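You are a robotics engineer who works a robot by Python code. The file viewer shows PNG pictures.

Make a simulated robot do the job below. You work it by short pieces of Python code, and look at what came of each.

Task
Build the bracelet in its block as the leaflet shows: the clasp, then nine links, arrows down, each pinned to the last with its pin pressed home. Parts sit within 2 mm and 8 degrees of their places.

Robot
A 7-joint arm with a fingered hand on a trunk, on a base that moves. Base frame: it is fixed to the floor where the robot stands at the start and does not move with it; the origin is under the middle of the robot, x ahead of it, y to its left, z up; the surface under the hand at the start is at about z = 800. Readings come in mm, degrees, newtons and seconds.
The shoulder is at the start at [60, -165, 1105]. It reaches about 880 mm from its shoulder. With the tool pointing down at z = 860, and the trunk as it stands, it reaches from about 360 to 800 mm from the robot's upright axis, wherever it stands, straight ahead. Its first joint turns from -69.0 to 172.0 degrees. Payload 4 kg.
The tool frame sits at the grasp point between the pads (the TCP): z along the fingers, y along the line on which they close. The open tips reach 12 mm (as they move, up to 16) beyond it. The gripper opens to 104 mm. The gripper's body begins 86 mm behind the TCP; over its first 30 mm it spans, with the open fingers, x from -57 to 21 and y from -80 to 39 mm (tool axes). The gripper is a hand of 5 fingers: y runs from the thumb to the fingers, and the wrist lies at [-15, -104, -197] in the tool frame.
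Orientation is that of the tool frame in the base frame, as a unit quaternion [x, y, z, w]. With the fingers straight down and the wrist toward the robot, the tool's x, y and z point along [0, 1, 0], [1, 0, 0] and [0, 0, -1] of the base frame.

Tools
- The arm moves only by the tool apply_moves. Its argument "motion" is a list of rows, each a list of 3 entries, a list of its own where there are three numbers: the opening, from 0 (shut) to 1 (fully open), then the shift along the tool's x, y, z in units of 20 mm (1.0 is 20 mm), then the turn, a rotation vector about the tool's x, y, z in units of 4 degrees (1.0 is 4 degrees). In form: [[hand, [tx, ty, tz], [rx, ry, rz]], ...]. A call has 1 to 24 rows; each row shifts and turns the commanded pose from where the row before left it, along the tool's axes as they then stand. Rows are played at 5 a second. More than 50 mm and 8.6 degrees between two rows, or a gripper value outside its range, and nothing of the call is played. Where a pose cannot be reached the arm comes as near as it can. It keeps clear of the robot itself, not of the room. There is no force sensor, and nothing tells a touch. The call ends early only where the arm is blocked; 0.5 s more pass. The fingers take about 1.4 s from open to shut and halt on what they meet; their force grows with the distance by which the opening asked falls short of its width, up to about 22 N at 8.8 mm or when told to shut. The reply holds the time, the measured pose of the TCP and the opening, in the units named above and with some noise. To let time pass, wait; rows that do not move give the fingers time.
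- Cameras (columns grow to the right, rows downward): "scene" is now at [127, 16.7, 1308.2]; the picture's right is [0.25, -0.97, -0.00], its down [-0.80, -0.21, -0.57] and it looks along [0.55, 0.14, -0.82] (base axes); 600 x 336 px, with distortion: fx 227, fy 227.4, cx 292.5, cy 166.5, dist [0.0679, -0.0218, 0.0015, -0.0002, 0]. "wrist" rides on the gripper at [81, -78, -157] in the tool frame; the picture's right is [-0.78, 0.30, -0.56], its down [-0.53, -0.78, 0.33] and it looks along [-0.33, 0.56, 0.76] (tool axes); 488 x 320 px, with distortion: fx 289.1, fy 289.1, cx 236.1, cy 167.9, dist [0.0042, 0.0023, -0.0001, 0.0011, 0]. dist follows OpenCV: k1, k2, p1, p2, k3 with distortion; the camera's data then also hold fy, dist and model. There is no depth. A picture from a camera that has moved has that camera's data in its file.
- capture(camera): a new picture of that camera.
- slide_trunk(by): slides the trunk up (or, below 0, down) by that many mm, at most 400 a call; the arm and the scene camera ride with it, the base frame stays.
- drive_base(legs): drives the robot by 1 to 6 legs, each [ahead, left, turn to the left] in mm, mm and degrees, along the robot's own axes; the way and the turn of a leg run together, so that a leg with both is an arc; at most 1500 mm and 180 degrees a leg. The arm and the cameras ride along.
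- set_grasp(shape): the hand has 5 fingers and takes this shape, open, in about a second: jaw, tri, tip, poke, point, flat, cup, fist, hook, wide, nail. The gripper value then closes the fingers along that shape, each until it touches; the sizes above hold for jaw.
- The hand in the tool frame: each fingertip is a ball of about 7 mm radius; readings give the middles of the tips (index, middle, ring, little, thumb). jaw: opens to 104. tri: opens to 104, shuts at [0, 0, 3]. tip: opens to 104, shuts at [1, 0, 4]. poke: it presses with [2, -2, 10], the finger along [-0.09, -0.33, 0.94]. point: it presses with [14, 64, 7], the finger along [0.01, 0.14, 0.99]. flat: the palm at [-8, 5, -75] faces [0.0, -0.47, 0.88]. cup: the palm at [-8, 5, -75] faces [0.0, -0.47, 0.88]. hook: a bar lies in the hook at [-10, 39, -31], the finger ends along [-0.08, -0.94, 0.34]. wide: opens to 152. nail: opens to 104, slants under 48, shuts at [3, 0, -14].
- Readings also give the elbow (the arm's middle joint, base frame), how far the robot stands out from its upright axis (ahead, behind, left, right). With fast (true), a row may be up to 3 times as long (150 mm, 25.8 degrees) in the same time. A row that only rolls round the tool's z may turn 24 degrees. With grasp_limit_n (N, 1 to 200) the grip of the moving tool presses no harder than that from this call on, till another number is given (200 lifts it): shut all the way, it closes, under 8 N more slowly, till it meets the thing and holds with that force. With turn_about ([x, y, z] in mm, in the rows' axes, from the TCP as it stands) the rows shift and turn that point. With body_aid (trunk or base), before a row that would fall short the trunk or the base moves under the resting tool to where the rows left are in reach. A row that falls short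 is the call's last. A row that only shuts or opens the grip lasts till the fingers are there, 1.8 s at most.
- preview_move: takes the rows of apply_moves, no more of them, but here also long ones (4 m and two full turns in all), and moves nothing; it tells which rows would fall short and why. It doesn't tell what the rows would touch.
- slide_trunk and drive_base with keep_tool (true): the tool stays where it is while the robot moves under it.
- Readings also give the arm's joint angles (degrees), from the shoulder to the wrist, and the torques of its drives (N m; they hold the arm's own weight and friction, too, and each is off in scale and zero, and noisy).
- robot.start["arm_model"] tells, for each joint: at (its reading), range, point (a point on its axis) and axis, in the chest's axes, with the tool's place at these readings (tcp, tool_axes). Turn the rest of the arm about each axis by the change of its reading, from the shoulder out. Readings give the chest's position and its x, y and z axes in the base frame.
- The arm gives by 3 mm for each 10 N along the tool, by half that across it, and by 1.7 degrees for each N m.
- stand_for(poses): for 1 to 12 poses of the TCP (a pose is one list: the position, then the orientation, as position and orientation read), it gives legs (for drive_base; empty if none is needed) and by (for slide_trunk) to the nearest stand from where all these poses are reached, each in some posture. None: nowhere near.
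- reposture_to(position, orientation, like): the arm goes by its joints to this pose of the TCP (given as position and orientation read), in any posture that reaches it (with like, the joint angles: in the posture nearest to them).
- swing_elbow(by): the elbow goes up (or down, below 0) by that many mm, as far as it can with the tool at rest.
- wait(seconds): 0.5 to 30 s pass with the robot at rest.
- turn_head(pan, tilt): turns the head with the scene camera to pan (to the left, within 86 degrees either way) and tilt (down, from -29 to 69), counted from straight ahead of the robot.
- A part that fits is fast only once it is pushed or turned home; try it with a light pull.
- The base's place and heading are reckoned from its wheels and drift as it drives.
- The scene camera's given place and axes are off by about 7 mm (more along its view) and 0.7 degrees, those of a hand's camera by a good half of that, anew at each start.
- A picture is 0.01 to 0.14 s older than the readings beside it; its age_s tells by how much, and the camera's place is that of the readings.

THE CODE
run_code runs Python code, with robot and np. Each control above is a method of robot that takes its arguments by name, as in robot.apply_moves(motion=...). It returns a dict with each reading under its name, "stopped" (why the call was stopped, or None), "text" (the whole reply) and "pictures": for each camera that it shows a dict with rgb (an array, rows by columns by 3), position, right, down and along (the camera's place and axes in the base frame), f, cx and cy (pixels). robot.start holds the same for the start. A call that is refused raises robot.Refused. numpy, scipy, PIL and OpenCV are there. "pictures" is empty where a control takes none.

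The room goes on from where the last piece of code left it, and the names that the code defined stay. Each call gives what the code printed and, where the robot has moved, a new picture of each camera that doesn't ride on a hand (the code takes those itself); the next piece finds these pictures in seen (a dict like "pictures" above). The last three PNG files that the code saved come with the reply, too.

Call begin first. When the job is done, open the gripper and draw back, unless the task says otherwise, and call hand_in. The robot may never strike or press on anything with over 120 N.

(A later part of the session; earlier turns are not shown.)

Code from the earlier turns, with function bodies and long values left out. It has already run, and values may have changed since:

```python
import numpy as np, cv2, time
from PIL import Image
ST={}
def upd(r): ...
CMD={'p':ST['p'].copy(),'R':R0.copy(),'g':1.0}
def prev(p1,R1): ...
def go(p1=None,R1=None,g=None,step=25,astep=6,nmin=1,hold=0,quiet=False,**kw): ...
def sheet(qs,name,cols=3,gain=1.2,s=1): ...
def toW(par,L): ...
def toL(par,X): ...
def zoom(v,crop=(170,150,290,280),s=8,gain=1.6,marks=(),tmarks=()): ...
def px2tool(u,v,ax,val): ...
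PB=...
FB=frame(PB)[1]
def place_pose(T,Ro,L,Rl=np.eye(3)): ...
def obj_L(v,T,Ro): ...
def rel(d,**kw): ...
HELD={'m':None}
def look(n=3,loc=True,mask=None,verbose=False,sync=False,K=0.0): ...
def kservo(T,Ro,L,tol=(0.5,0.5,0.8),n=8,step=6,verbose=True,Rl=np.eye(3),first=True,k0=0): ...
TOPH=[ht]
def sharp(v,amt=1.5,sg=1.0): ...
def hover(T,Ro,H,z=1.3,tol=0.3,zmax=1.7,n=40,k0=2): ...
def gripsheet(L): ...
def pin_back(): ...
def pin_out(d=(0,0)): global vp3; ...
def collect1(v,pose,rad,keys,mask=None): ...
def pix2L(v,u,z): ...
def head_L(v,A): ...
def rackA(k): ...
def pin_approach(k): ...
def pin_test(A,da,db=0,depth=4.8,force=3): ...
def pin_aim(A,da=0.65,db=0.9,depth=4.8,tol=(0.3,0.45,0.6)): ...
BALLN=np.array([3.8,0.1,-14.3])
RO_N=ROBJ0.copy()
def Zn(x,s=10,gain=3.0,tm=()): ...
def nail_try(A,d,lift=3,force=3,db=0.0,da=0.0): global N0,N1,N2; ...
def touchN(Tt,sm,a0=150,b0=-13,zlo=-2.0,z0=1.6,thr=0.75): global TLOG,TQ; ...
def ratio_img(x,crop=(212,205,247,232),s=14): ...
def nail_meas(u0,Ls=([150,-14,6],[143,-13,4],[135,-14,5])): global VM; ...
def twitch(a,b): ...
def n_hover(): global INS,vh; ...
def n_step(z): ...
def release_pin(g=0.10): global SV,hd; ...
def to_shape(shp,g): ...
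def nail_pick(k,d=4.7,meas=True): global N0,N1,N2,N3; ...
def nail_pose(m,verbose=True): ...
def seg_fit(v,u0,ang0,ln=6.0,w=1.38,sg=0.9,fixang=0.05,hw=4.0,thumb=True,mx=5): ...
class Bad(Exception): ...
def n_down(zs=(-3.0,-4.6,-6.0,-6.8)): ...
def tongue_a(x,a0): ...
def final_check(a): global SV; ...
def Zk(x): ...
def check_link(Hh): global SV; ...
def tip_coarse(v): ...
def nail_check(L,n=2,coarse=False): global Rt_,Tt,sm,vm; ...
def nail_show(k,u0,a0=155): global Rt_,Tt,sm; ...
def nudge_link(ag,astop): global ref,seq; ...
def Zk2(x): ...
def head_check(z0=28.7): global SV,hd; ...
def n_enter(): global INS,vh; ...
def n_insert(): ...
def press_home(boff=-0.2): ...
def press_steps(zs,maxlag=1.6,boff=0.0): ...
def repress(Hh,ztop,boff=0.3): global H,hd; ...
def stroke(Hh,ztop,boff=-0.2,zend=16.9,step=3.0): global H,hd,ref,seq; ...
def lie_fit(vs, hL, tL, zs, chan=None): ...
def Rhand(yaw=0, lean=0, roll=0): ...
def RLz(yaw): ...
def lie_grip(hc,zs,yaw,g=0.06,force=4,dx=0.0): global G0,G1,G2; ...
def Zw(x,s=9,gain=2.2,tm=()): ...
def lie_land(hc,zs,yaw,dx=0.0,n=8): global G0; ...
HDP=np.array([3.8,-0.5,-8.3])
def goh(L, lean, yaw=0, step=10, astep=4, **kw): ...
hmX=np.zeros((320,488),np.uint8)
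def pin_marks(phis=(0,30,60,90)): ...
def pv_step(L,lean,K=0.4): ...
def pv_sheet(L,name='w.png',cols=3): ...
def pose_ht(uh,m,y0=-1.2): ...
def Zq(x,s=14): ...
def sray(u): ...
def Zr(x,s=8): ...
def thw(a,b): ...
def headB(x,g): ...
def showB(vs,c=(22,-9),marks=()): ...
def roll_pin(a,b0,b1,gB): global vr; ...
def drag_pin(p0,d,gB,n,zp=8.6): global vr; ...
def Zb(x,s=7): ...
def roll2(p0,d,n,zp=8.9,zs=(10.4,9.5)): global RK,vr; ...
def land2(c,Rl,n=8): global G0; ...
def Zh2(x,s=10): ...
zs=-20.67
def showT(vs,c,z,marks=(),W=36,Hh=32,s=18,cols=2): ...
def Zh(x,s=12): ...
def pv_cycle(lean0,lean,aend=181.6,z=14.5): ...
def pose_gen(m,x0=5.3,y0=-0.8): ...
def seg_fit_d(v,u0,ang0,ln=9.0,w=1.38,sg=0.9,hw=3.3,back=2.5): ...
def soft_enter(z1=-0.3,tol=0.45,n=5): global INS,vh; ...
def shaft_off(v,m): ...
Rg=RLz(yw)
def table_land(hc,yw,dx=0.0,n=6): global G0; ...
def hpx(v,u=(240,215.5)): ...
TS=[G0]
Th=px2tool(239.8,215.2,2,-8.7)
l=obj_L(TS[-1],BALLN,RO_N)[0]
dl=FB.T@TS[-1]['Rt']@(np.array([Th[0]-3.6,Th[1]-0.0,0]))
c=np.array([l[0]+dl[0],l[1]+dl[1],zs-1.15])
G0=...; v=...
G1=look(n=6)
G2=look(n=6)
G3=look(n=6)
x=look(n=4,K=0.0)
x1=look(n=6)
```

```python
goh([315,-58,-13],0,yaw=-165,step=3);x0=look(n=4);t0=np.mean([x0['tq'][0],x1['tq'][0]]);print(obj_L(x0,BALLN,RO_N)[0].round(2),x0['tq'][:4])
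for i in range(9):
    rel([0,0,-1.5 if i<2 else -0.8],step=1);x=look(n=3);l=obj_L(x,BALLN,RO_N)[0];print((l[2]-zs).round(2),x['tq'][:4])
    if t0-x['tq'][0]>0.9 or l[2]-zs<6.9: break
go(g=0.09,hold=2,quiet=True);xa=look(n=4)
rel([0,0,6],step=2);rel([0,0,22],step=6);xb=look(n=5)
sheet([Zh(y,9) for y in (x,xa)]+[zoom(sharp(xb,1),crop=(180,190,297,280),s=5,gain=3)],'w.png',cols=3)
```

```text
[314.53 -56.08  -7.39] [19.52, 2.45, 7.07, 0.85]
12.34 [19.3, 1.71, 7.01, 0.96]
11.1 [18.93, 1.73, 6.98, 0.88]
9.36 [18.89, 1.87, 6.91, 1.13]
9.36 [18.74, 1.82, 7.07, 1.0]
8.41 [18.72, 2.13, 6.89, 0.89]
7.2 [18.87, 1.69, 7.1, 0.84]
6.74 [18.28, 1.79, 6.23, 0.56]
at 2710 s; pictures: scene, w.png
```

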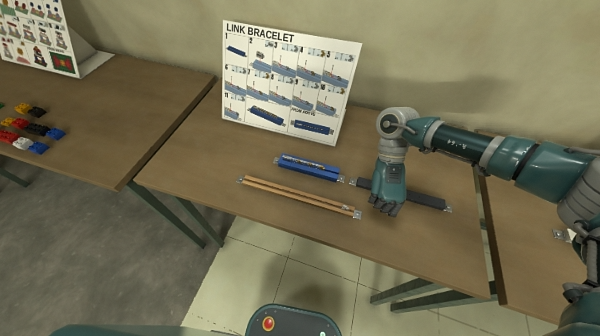

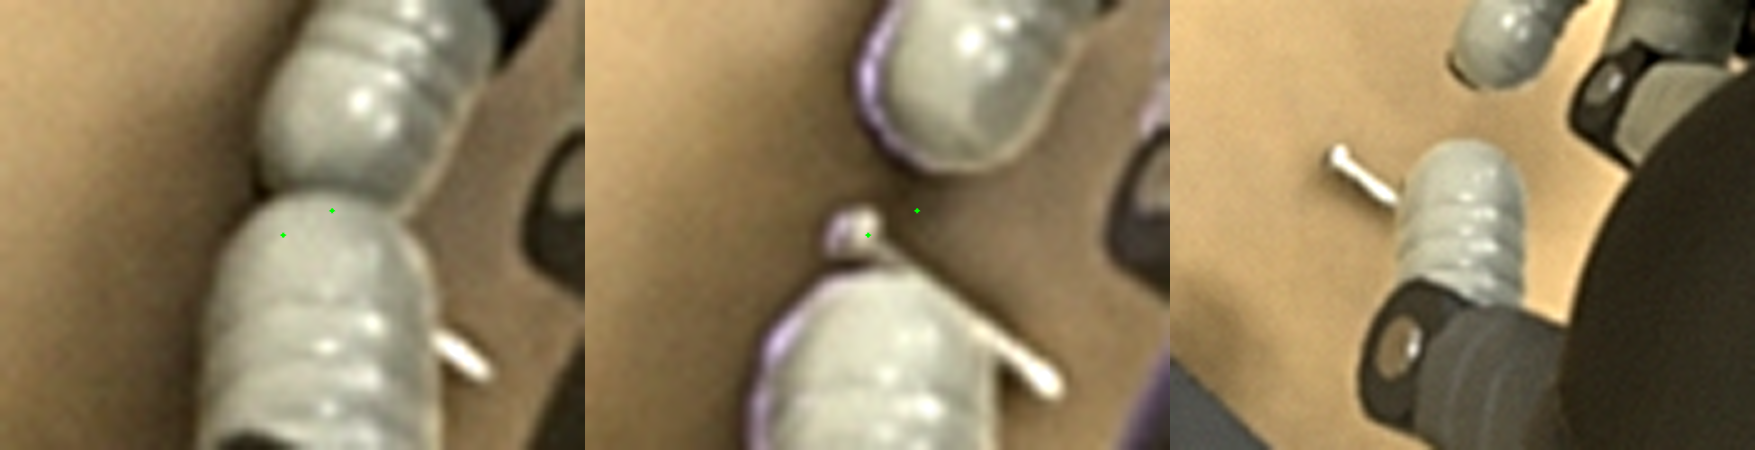

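```python
h1=pix2L(xb,np.array([180+(1338-1170)/5-0.5,190+157/5-0.5]),zs+1.9);t1=pix2L(xb,np.array([180+(1395-1170)/5-0.5,190+198/5-0.5]),zs+1.4);print(h1,np.degrees(np.arctan2(*(t1-h1)[1::-1])))
rel([0,0,30],step=10)
goh([320,-55,50],0,yaw=-80,step=15,astep=5);goh([335,-50,45],0,yaw=0,step=15,astep=5);x1=look(n=6,K=0.7);print(ST['r']['joint angles'])
v=kservo(BALLN,RO_N,[h1[0]+10,h1[1]+2,6],tol=(1.5,1.5,1.5),n=2,step=8,Rl=RLz(5));x2=look(n=8);print(x1['sd'],x2['sd'],x2['dv'].round(2))
showT([x1,x2],h1[:2]+[-10,-2],zs+1.9,marks=(h1,))
```

```text
[316.12142808 -55.32371454 -18.77      ] -169.45025835374514
[99.4, 67.5, -128.2, 132.6, -149.0, 63.8, -85.2]
 servo [[1.07, 0.42, 2.0], [-0.21, 0.17, -0.85]] rot [ 0.2 -0.3  5. ] sd [0.08 0.11 0.15]
[0.09276702 0.09752611 0.17467513] [0.08113166 0.11260275 0.15481082] [ 0.01 -0.   -0.04 -0.2  -0.73 -0.41]
at 2723 s; pictures: scene, w.png
```

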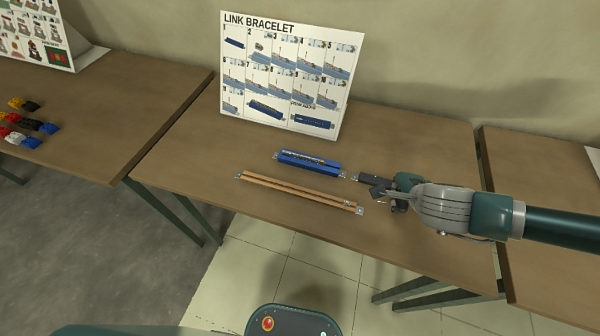

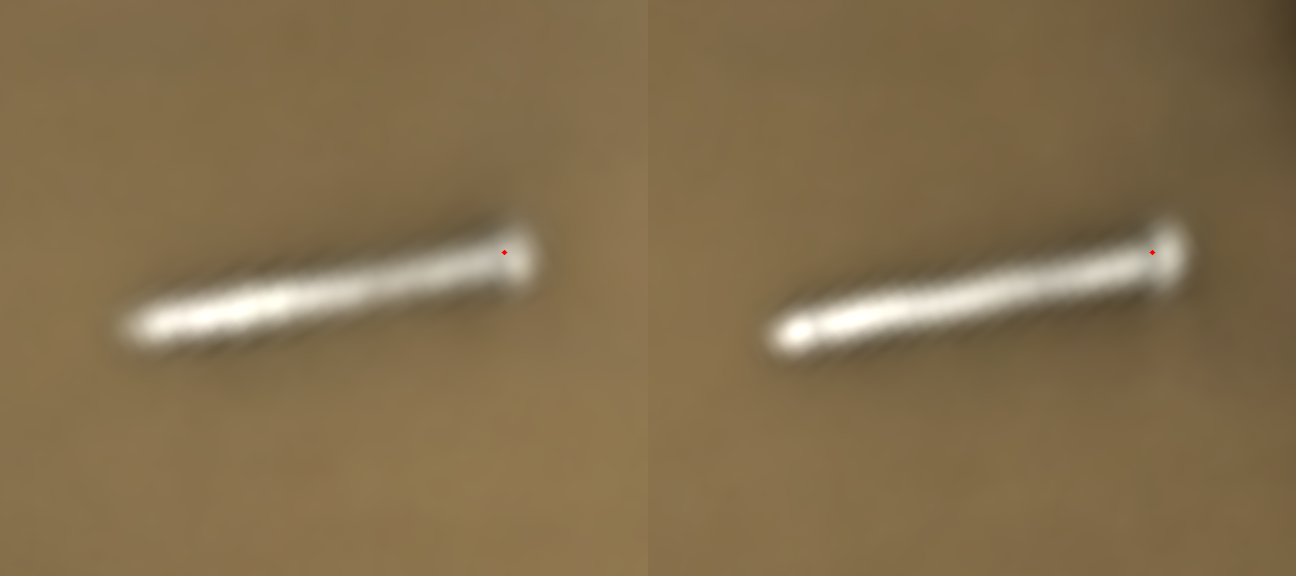

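```python
hc=np.array([316.6,-55.6]);yw=11.3;Rg=RLz(yw)
P_,R_=place_pose(BALLN,RO_N,[hc[0],hc[1],-14],Rg);t=prev(P_,R_).split('\n')[0];print(t[:200])
if t.startswith('every'): table_land(hc,yw,dx=-0.8)
```

```text
every row is in reach
7.6 [0.15 0.54 7.88] [12.51, 1.22, 6.17, 1.71] [12.09, 1.96, 6.43, 1.75] [0.08 0.12 0.14]
6.8 [0.21 0.44 7.53] [11.86, 1.98, 5.74, 1.91] [12.09, 1.96, 6.43, 1.75] [0.07 0.11 0.14]
[  4.    9.8 -12.7   3.  -10.7 -15.3]
at 2731 s; pictures: scene, w.png
```

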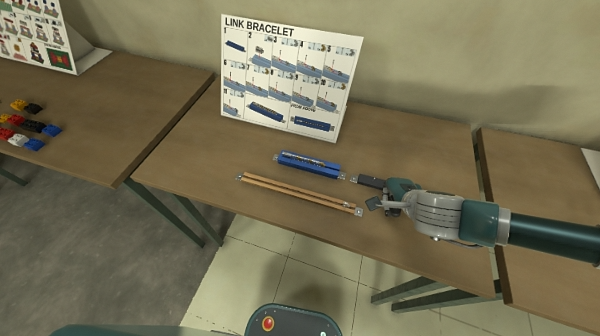

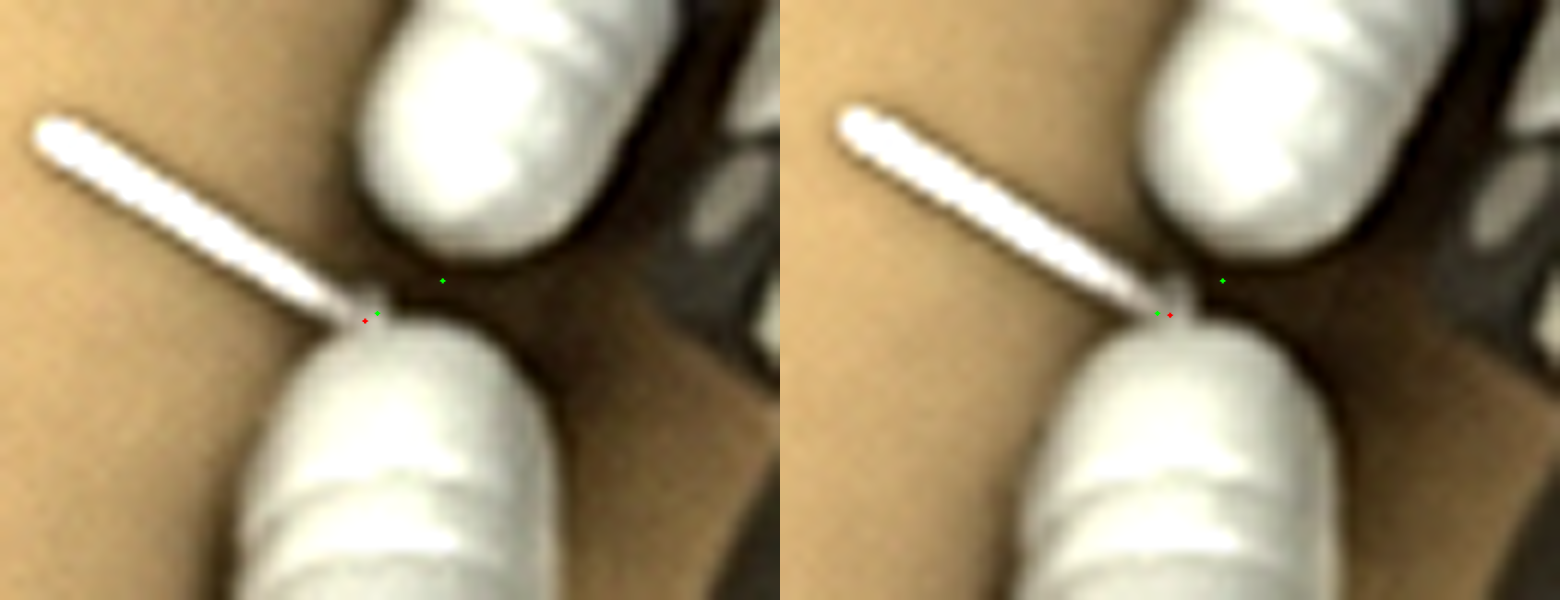

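```python
go(g=0,hold=2,grasp_limit_n=4,quiet=True);HELD['m']=hmX;G1=look(n=6);print(obj_L(G1,BALLN,RO_N)[0].round(2),G1['tips'][[0,4]].ravel(),G1['w'],G1['tq'][0])
rel([0,0,3.5],step=1);G2=look(n=6);rel([0,0,8],step=2);G3=look(n=6);print(G3['tips'][[0,4]].ravel())
sheet([Zh2(G1),Zh2(G2),Zh2(G3)],'w.png',cols=3)
```

```text
[315.99 -55.42 -13.08] [  4.7   6.2 -13.2   3.6  -8.3 -15.1] 0.0 11.6
[  4.7   6.2 -13.2   3.6  -8.3 -15.1]
at 2736 s; pictures: scene, w.png
```

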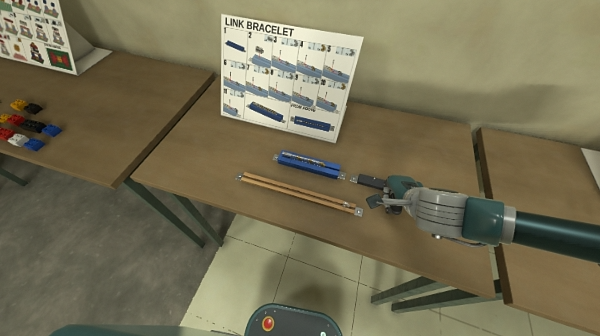

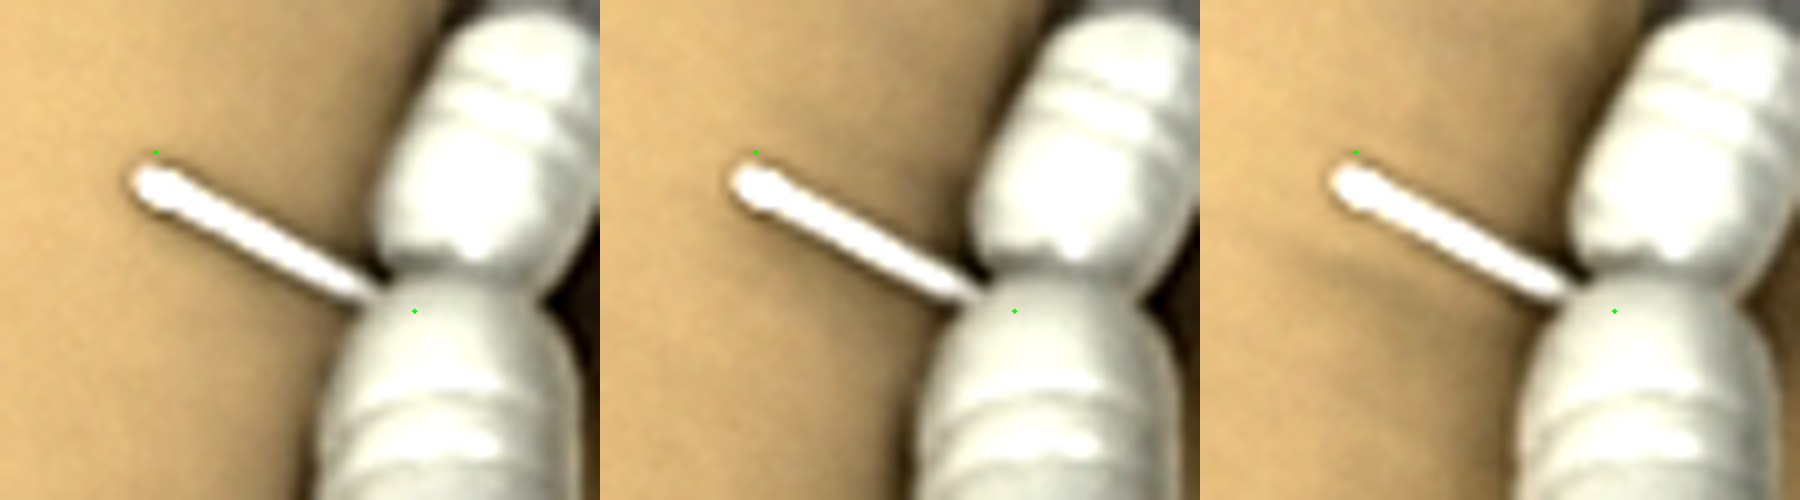

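```python
rel([0,0,25],step=6)
goh([260,-45,38],0,yaw=0,step=10,astep=3);goh([205,-12,40],0,yaw=0,step=10,astep=4);x=look(n=4,K=0.7);PV=[x];print(x['tips'][[0,4]].ravel())
goh([199,-12,30],50,astep=3);x=look(n=4,K=0.6)
goh([196,-12,20],50,step=5);x=look(n=4,K=0.6);PV.append(x);print(obj_L(x,HDP,RO_N),x['tips'][[0,4]].ravel())
for L in ([194,-11,12.5],[189.5,-11,13],[186.5,-11,14],[184,-11,14.6],[182,-11,14.7]): pv_step(L,50)
pv_sheet([PV[0],PV[1],PV[-1]])
```

```text
[  4.7   6.2 -13.2   3.6  -8.3 -15.1]
(array([198.11786998, -10.67164066,  18.08876443]), array([  0.62043295, -50.20301875,   0.1227403 ])) [  4.7   6.2 -13.2   3.6  -8.3 -15.1]
[194, -11, 12.5] 50 [194.98 -10.14  12.14] [20.66, 0.57, 6.2, -0.01] [  4.7   6.2 -13.2   3.6  -8.3 -15.1]
[189.5, -11, 13] 50 [189.94  -9.83  13.14] [20.14, 0.01, 5.97, 0.18] [  4.7   6.2 -13.2   3.6  -8.3 -15.1]
[186.5, -11, 14] 50 [186.4  -10.62  14.05] [20.33, 0.21, 6.06, 0.12] [  4.7   6.2 -13.2   3.6  -8.3 -15.1]
[184, -11, 14.6] 50 [183.14 -10.85  13.72] [20.47, 0.22, 6.01, 0.01] [  4.7   6.2 -13.2   3.6  -8.3 -15.1]
[182, -11, 14.7] 50 [182.   -10.68  14.75] [20.37, -0.38, 6.17, 0.01] [  4.7   6.2 -13.2   3.6  -8.3 -15.1]
at 2754 s; pictures: scene, w.png
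```

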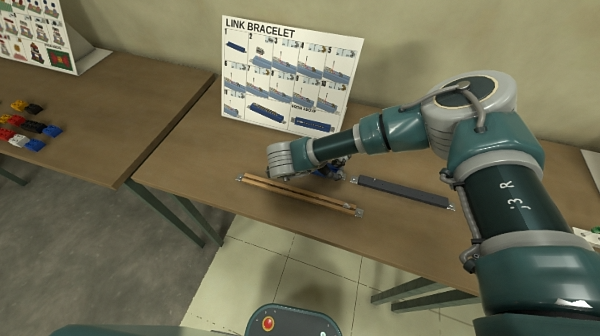

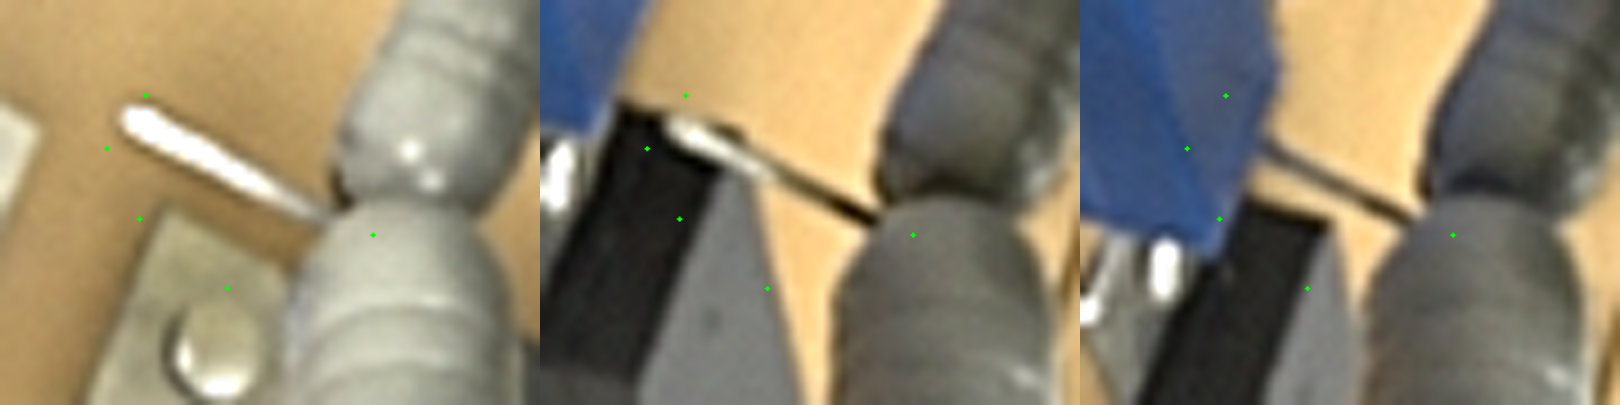

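```python
print(pix2L(PV[-1],np.array([215.0,205.8]),0.0).round(1))
goh([190,-11,14.7],50,step=2.5);x=look(n=5,K=0.4);PV.append(x)
goh([196,-11,22],45,step=2.5);x=look(n=5,K=0.4);PV.append(x)
pv_sheet(PV[2:])
```

```text
[178.   -9.2   0. ]
at 2757 s; pictures: scene, w.png
```

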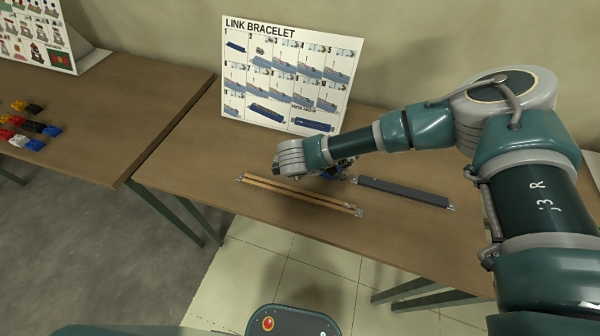

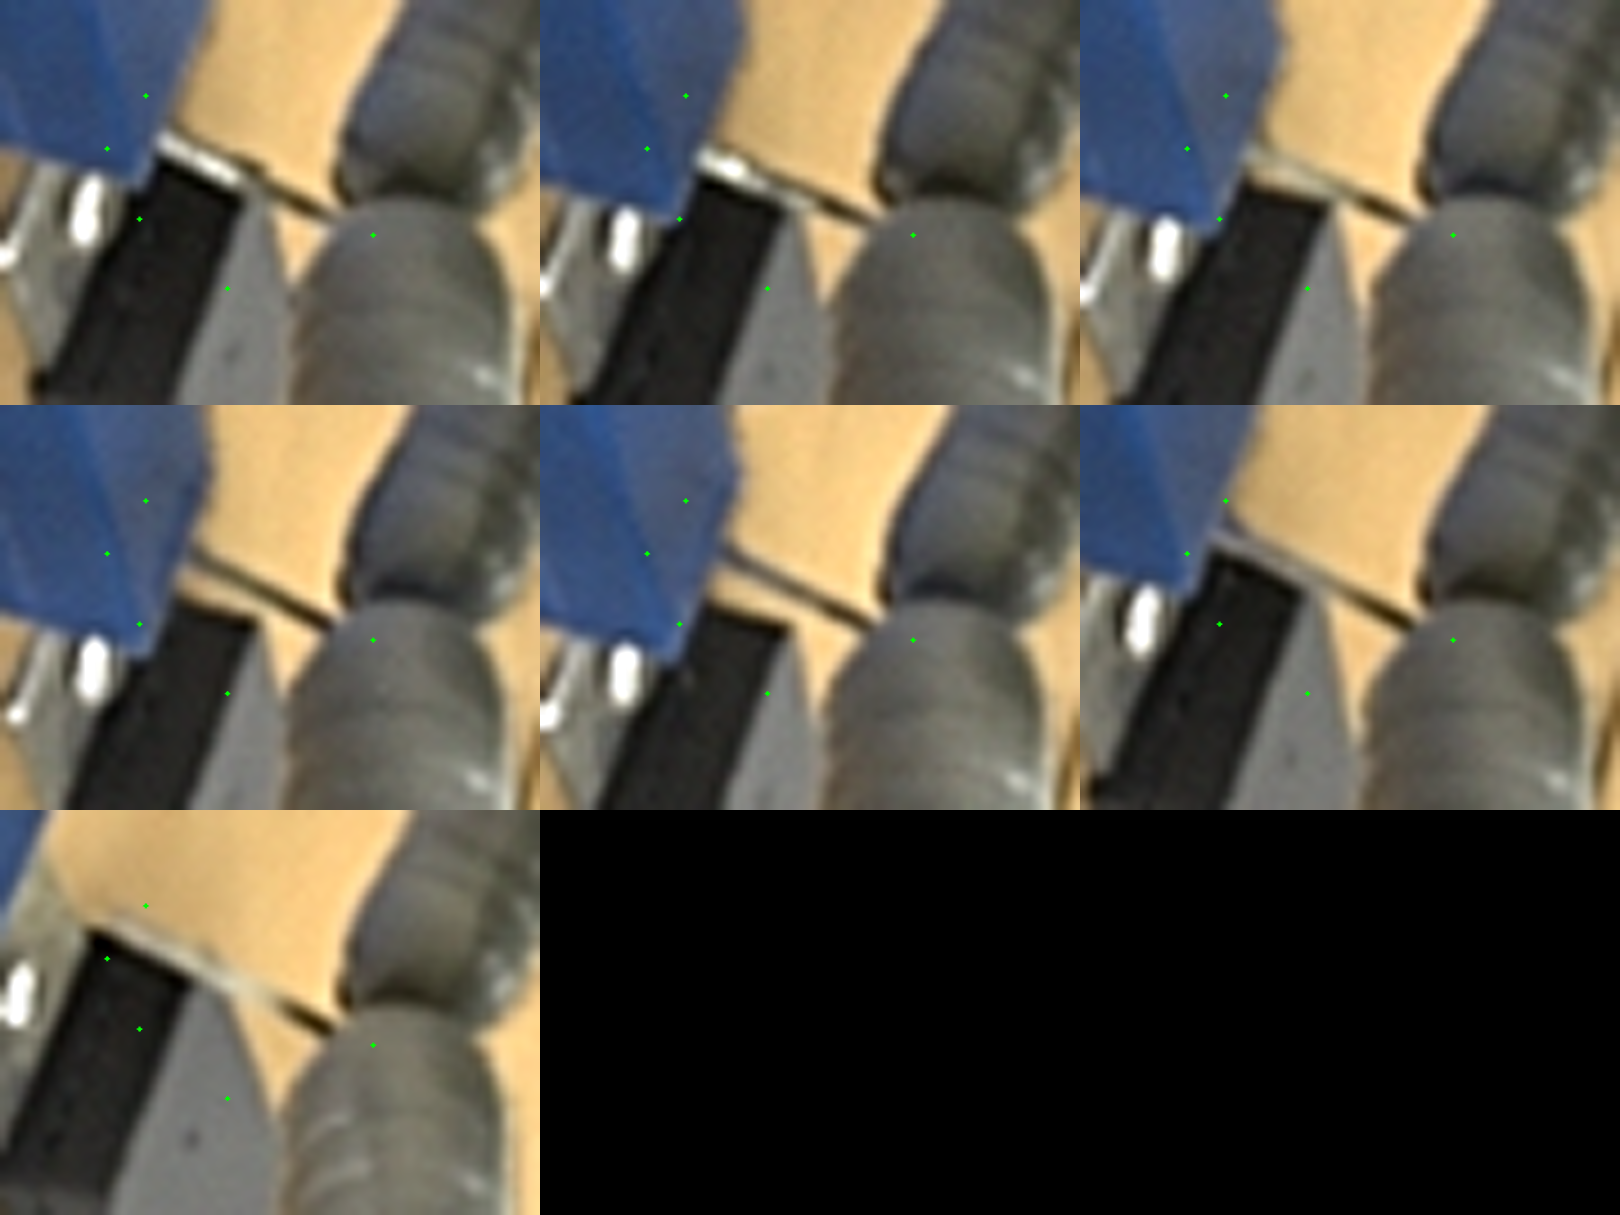

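```python
def pv_cycle(lean0,lean,aend=181.6,z=14.5,b=-12.0):
    goh([190,b,z+0.5],lean0,step=2.5);goh([191,b,z+1.0],lean,step=2.5,astep=2.5)
    x=look(n=4,K=0.7);PV.append(x);print('free',obj_L(x,HDP,RO_N)[0].round(2),x['tips'][[0,4]].ravel())
    for a,zz in ((186.5,z+0.6),(184,z+0.3),(182.7,z),(aend,z-0.2)):
        goh([a,b,zz],lean,step=1.2);x=look(n=3,K=0.3);l=obj_L(x,HDP,RO_N)[0]
        if l[0]<aend+0.4: break
    PV.append(x);print(lean,l.round(2),x['tips'][[0,4]].ravel())
PV=[]
goh([195,-12,15],45,step=2.5)
pv_cycle(45,39);pv_cycle(39,28)
goh([193,-12,15],28,step=2.5);x=look(n=5,K=0.5);PV.append(x)
pv_sheet(PV)
```

```text
free [189.65 -12.65  16.33] [  4.7   6.2 -13.2   2.   -8.1 -14.1]
39 [180.37 -12.45  15.38] [  5.4   6.5 -12.8   3.   -7.8 -15.4]
free [190.66 -11.62  15.66] [  5.4   6.5 -12.8   3.   -7.8 -15.4]
28 [182.   -13.27  14.46] [  5.4   6.5 -12.8   3.   -7.8 -15.4]
at 2776 s; pictures: scene, w.png
```

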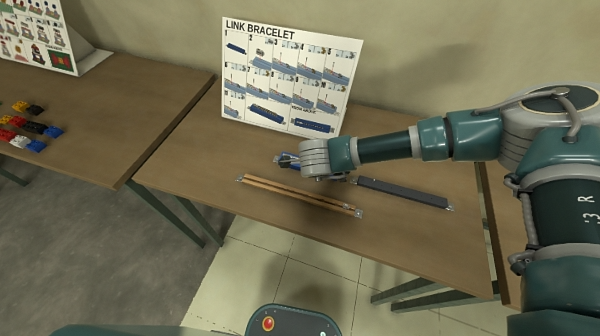

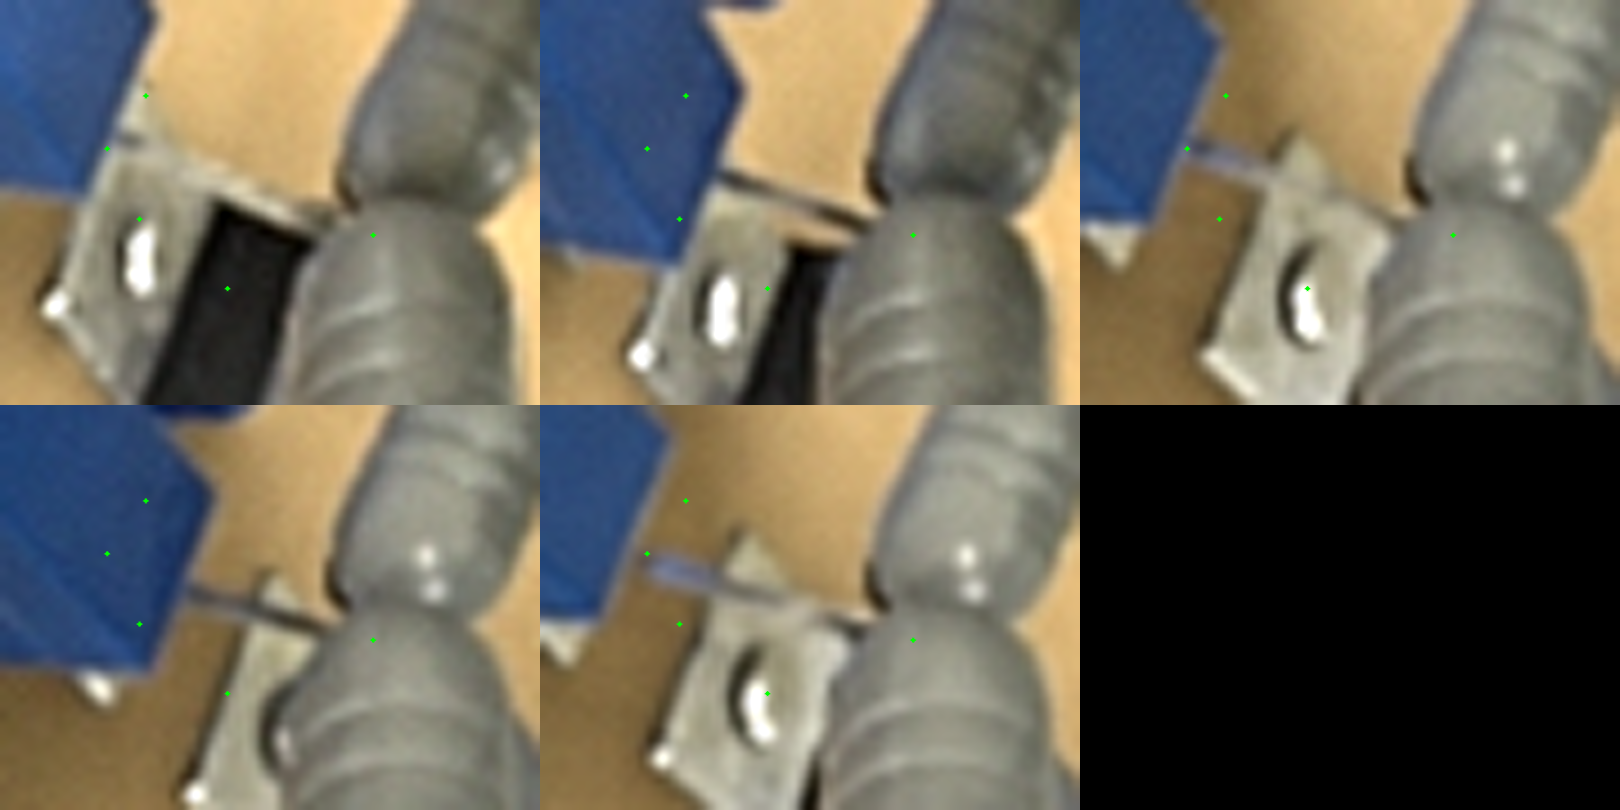

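```python
def pv_cycle(lean0,lean,aend=181.6,z=14.5,b=-13.0,db=0.0):
    goh([190,b+db*0.5,z+0.5],lean0,step=2.5);goh([191,b,z+1.0],lean,step=2.5,astep=2.5)
    x=look(n=4,K=0.7);PV.append(x);print('free',obj_L(x,HDP,RO_N)[0].round(2),x['tips'][[0,4]].ravel())
    for a,zz,f in ((186.5,z+0.6,0),(184,z+0.3,0.5),(182.7,z,0.8),(aend,z-0.2,1)):
        goh([a,b+db*f,zz],lean,step=1.2);x=look(n=3,K=0.3);l=obj_L(x,HDP,RO_N)[0]
        if l[0]<aend+0.4: break
    PV.append(x);print(lean,l.round(2),x['tips'][[0,4]].ravel())
PV=[]
pv_cycle(28,16,db=1.5)
goh([193,-12,15],16,step=2.5);x=look(n=5,K=0.5);PV.append(x)
pv_sheet(PV)
```

```text
free [191.88 -12.67  14.98] [  5.4   6.5 -12.8   3.   -7.8 -15.4]
16 [181.84 -11.69  15.2 ] [  5.4   6.5 -12.8   3.   -7.8 -15.4]
at 2786 s; pictures: scene, w.png
```

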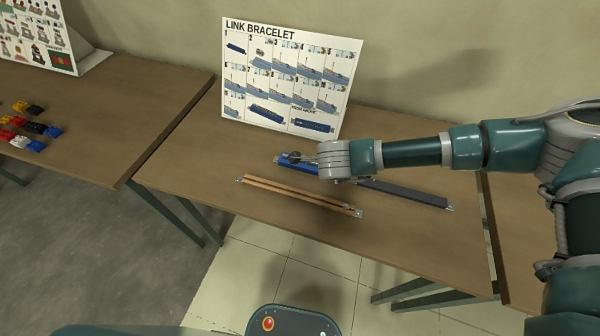

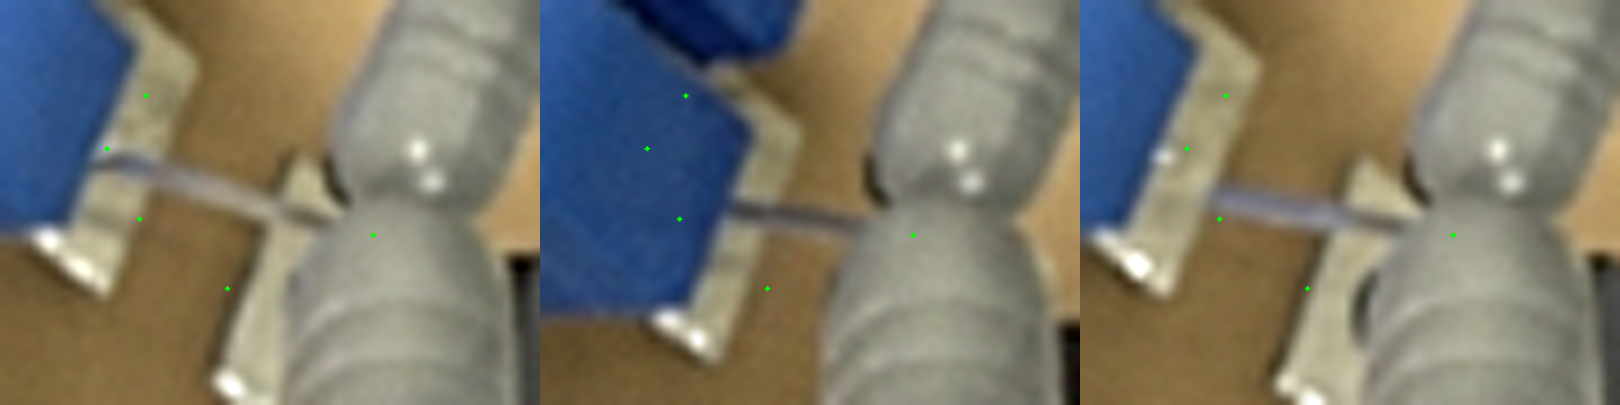

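```python
PV=[]
pv_cycle(16,4,db=1.5);pv_cycle(4,-4,aend=181.7,db=1.0)
goh([190,-12,15],-4,step=2.5);x=look(n=5,K=0.5);PV.append(x)
goh([190,-12,34],0,step=4);goh([166,-16,29],0,step=6);vm=look(n=10,K=0.6);PV.append(vm)
pv_sheet(PV,cols=3)
```

```text
free [190.6  -13.12  15.14] [  5.4   6.5 -12.8   3.   -7.8 -15.4]
4 [180.7  -12.    15.22] [  5.4   6.5 -12.8   3.1  -6.6 -15.3]
free [191.   -13.5   16.27] [  5.4   6.5 -12.8   3.1  -6.6 -15.3]
-4 [181.72 -11.94  14.47] [  3.9   4.6 -13.6   3.1  -6.6 -15.3]
at 2806 s; pictures: scene, w.png
```

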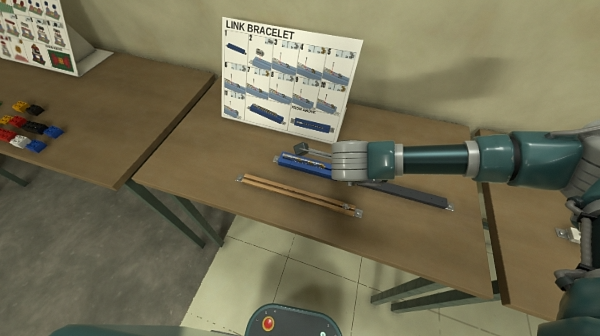

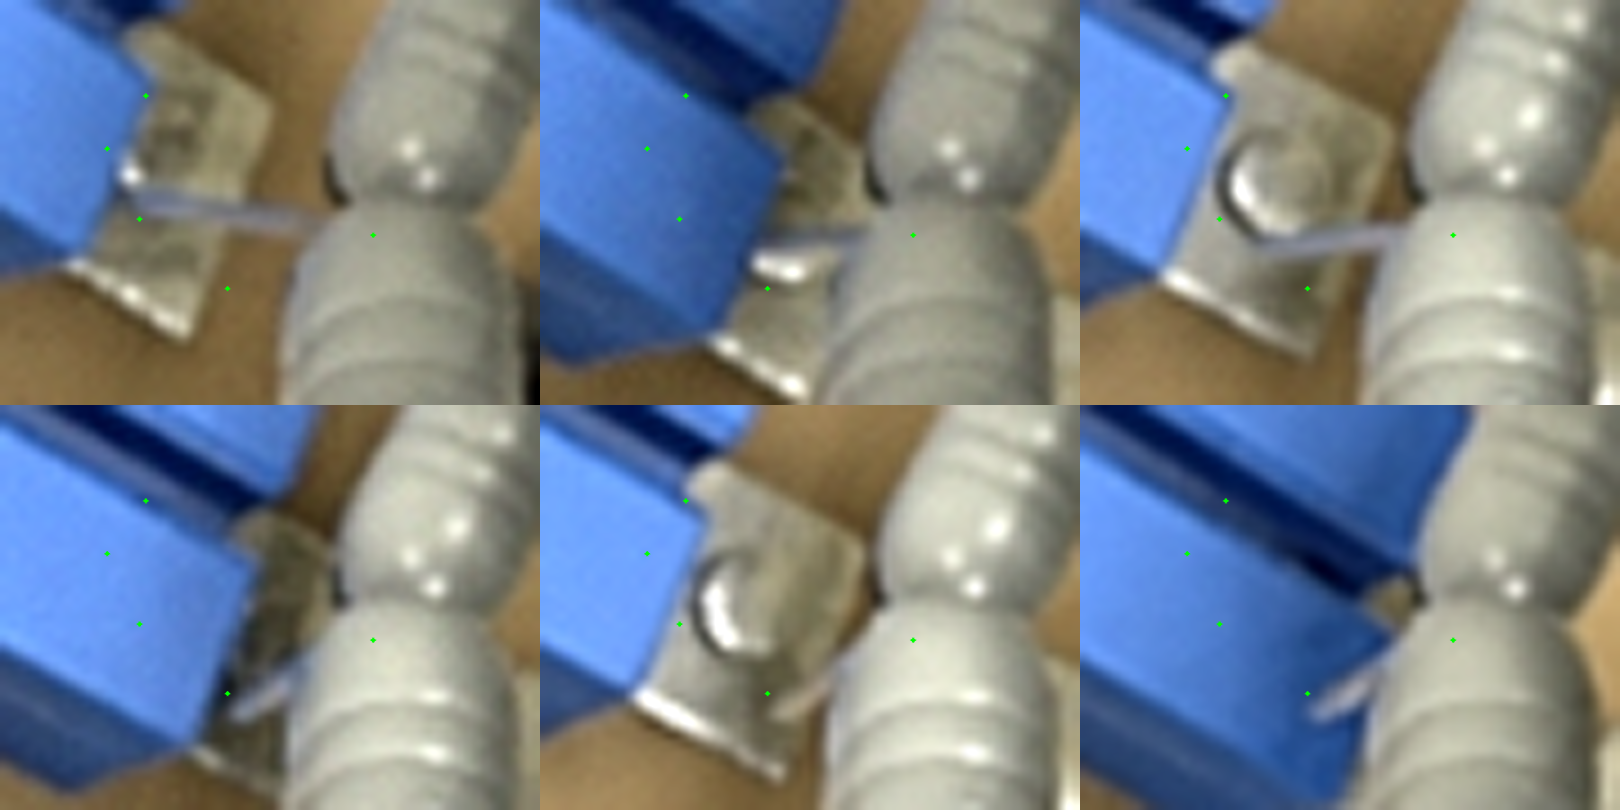

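```python
m=seg_fit(vm,(220.5,224.0),-0.6,ln=6,fixang=0.1);print(m.round(2))
Tt,Rt_=pose_gen(m,x0=4.8,y0=-0.8)
kservo(Tt,Rt_,np.array([160,-17,6.]),tol=(2,1.5,1.5),n=2,step=6,verbose=False);vm=look(n=12)
m=seg_fit(vm,m[:2],m[2],ln=6,fixang=0.1);print(m.round(2),vm['tips'][[0,4]].ravel());Tt,Rt_=pose_gen(m,x0=4.8,y0=-0.8)
Image.fromarray(zoom(sharp(vm,1),crop=(203,203,248,238),s=16,gain=2.6,tmarks=[Tt,Tt+Rt_[:,2]*8,Tt+Rt_[:,2]*21.3])).save('w.png')
```

```text
[221.01 223.84  -0.63   2.21]
tip [ 1.73 -1.07 13.56] head [ 5.24 -0.65 -7.44] [233.4 215. ] tilt [-1.1 -9.5  0. ] chi [0.  0.  0.2 0.4 0.2 0. ]
[221.1  223.8   -0.66   1.79] [  3.9   4.6 -13.6   3.1  -6.6 -15.3]
tip [ 1.69 -1.03 13.51] head [ 5.49 -0.58 -7.44] [233.2 214.7] tilt [ -1.2 -10.3   0. ] chi [-0.  -0.   0.3  0.6  0.3  0. ]
at 2809 s; pictures: scene, w.png
```

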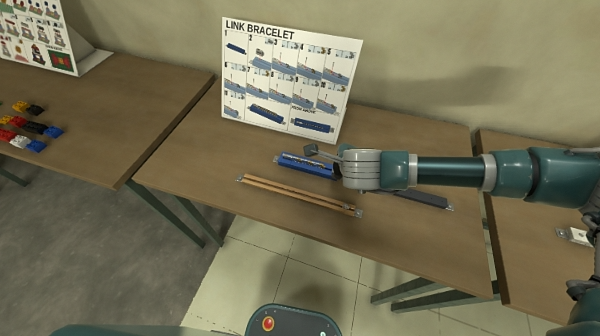

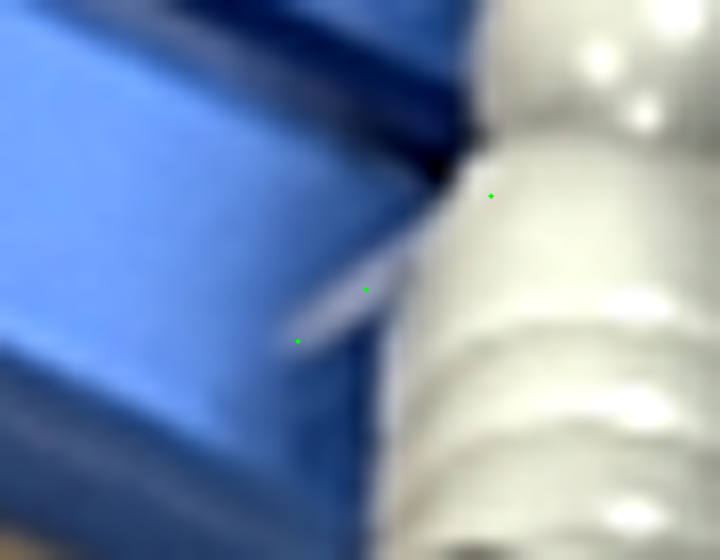

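```python
H=TOPH[-1].copy();H[2]=13.9;print(H)
def Zq(x,s=14): return zoom(sharp(x,1),crop=(207,208,242,236),s=s,gain=2.2,tmarks=[Tt,Tt+Rt_[:,2]*8],marks=[toW(PB,H)])
rel([0,0,11],step=4)
kservo(Tt,Rt_,np.array([H[0]+22,-24,17]),tol=(2,1.5,1.5),n=2,step=8,verbose=False);vm=look(n=10)
m2=seg_fit(vm,m[:2],m[2],ln=6,fixang=0.1);print(m2.round(2),vm['tips'][[0,4]].ravel());assert np.linalg.norm(m2[:2]-m[:2])<1.5
m=m2;Tt,Rt_=pose_gen(m,x0=4.8,y0=-0.8)
rel([0,0,4],step=4)
kservo(Tt,Rt_,H+[0,0,5],tol=(.8,.8,1),n=3,step=8)
vh=hover(Tt,Rt_,H,z=1.5,tol=0.33,zmax=2.0);INS=[vh];tw=twitch(vm,vh);print('twitch',tw.round(2),(obj_L(vh,Tt,Rt_)[0]-H).round(2),vh['tq'][:3],vh['tips'][[0,4]].ravel())
sheet([Zq(x,20) for x in (vm,vh)],'w.png',cols=2)
```

```text
[119.03048108  -0.24957723  13.9       ]
[220.42 223.71  -0.53   2.35] [  3.9   4.6 -13.6   3.1  -6.6 -15.3]
tip [ 2.14 -1.16 13.69] head [ 4.69 -0.84 -7.45] [234.  215.6] tilt [-0.8 -6.9  0. ] chi [ 0.  -0.  -0.1 -0.1 -0.1 -0. ]
 servo [[-0.84, 0.1, 0.65], [0.27, 0.13, 0.36]] rot [0.2 0.1 0.1] sd [0.06 0.04 0.12]
 hover 3 [[0.72, -0.57, 2.28], [0.79, 0.07, 2.37], [-0.23, 0.19, 1.33]] mean [ 0.43 -0.1   1.99] sd [0.47 0.33 0.47]
twitch [-0.77 -0.15 -0.79 -0.09] [-0.26  0.23  1.38] [18.83, 0.48, 7.94] [  3.9   4.6 -13.6   3.1  -6.6 -15.3]
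at 2820 s; pictures: scene, w.png
```

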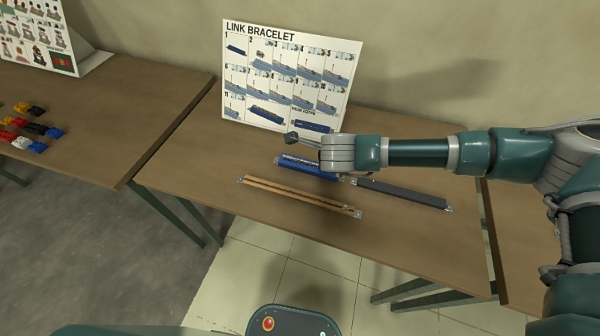

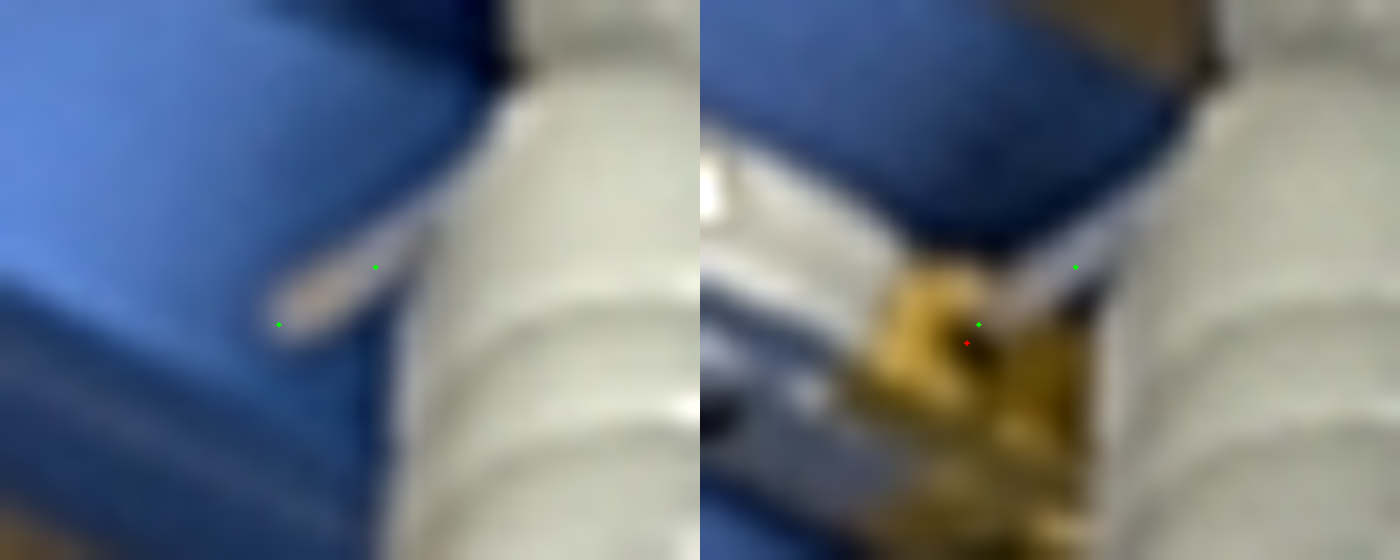

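```python
def remeasure_and_hover(x0=4.8,n=3,off=(16,-19,3)):
    global vm,m,Tt,Rt_,vh,INS
    for i in range(n):
        rel([0,0,3],step=3)
        go(toW(PB,H+off)-CMD['R']@Tt,step=5,quiet=True);vm=look(n=10,K=0.3)
        m2=seg_fit(vm,m[:2],m[2],ln=6,fixang=0.1);print(m2.round(2),vm['tips'][[0,4]].ravel());assert np.linalg.norm(m2[:2]-m[:2])<2.5 and m2[3]<4.5
        m=m2;Tt,Rt_=pose_gen(m,x0=x0,y0=-0.8)
        go(toW(PB,H+[0,0,4.5])-CMD['R']@Tt,step=5,quiet=True);look(n=2,K=0.4)
        vh=hover(Tt,Rt_,H,z=1.5,tol=0.33,zmax=2.0);INS=[vh];tw=twitch(vm,vh);print('twitch',tw.round(2),(obj_L(vh,Tt,Rt_)[0]-H).round(2),vh['tq'][:3])
        if np.nanmax(abs(tw))<0.4: return True
    return False
ok=remeasure_and_hover()
if ok: n_step(-0.9)
sheet([Zq(x,16) for x in [vm]+INS],'w.png',cols=3)
```

```text
[221.01 221.89  -0.5    1.83] [  3.9   4.6 -13.6   3.1  -6.6 -15.3]
tip [ 2.22  0.27 13.63] head [ 5.14 -0.66 -7.45] [233.6 215.1] tilt [ 2.5 -7.9  0. ] chi [0.  0.  0.2 0.3 0.2 0. ]
 hover 4 [[0.05, -0.18, 2.22], [-0.21, 0.27, 1.16], [-0.02, 0.15, 1.69]] mean [-0.16  0.32  1.52] sd [0.19 0.45 0.48]
twitch [-0.14  0.07  0.17  0.12] [0.01 0.14 1.66] [18.59, 0.85, 7.74]
-0.9 [ 1.02  0.16 -0.62] twitch [-1.09  0.76 -0.66  0.72] [18.67, 0.61, 7.96]
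at 2831 s; pictures: scene, w.png
```

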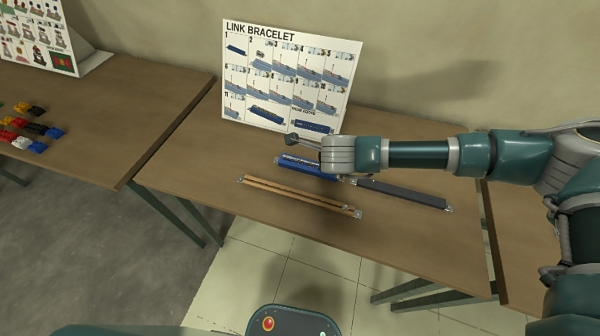

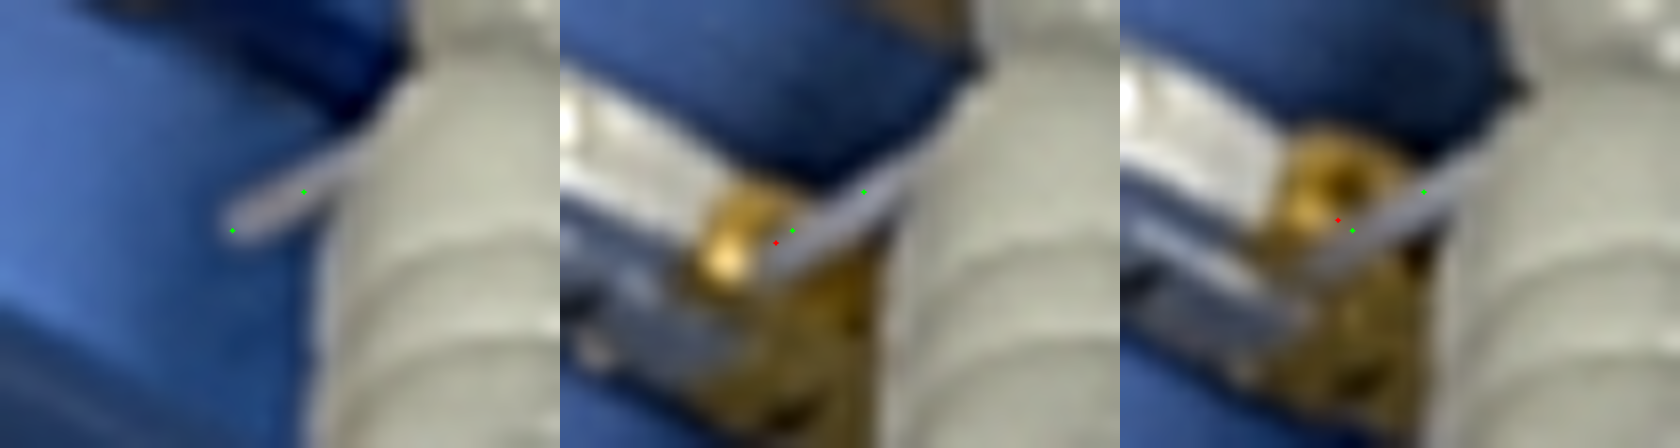

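```python
rel([-0.5,-0.7,4],step=1.5);v1=look(n=8);print(obj_L(v1,Tt,Rt_)[0]-H,v1['tips'][[0,4]].ravel())
rel([0,0,2],step=2);go(toW(PB,H+[16,-19,4])-CMD['R']@Tt,step=4,quiet=True);v2=look(n=10);upd(robot.wait(seconds=1));v3=look(n=10)
for x in (v2,v3): print(seg_fit(x,(219.5,224),-0.55,ln=6,fixang=0.1).round(2),x['tips'][[0,4]].ravel())
sheet([Zq(x,16) for x in (v1,v2,v3)],'w.png',cols=3)
```

```text
[-0.02584135 -0.37872844  3.58699417] [  5.2   4.  -12.5   2.6  -7.3 -15.2]
[217.93 223.01  -0.43   2.08] [  5.2   4.  -12.5   2.6  -7.3 -15.2]
[217.92 223.01  -0.44   1.98] [  5.2   4.  -12.5   2.6  -7.3 -15.2]
at 2837 s; pictures: scene, w.png
```

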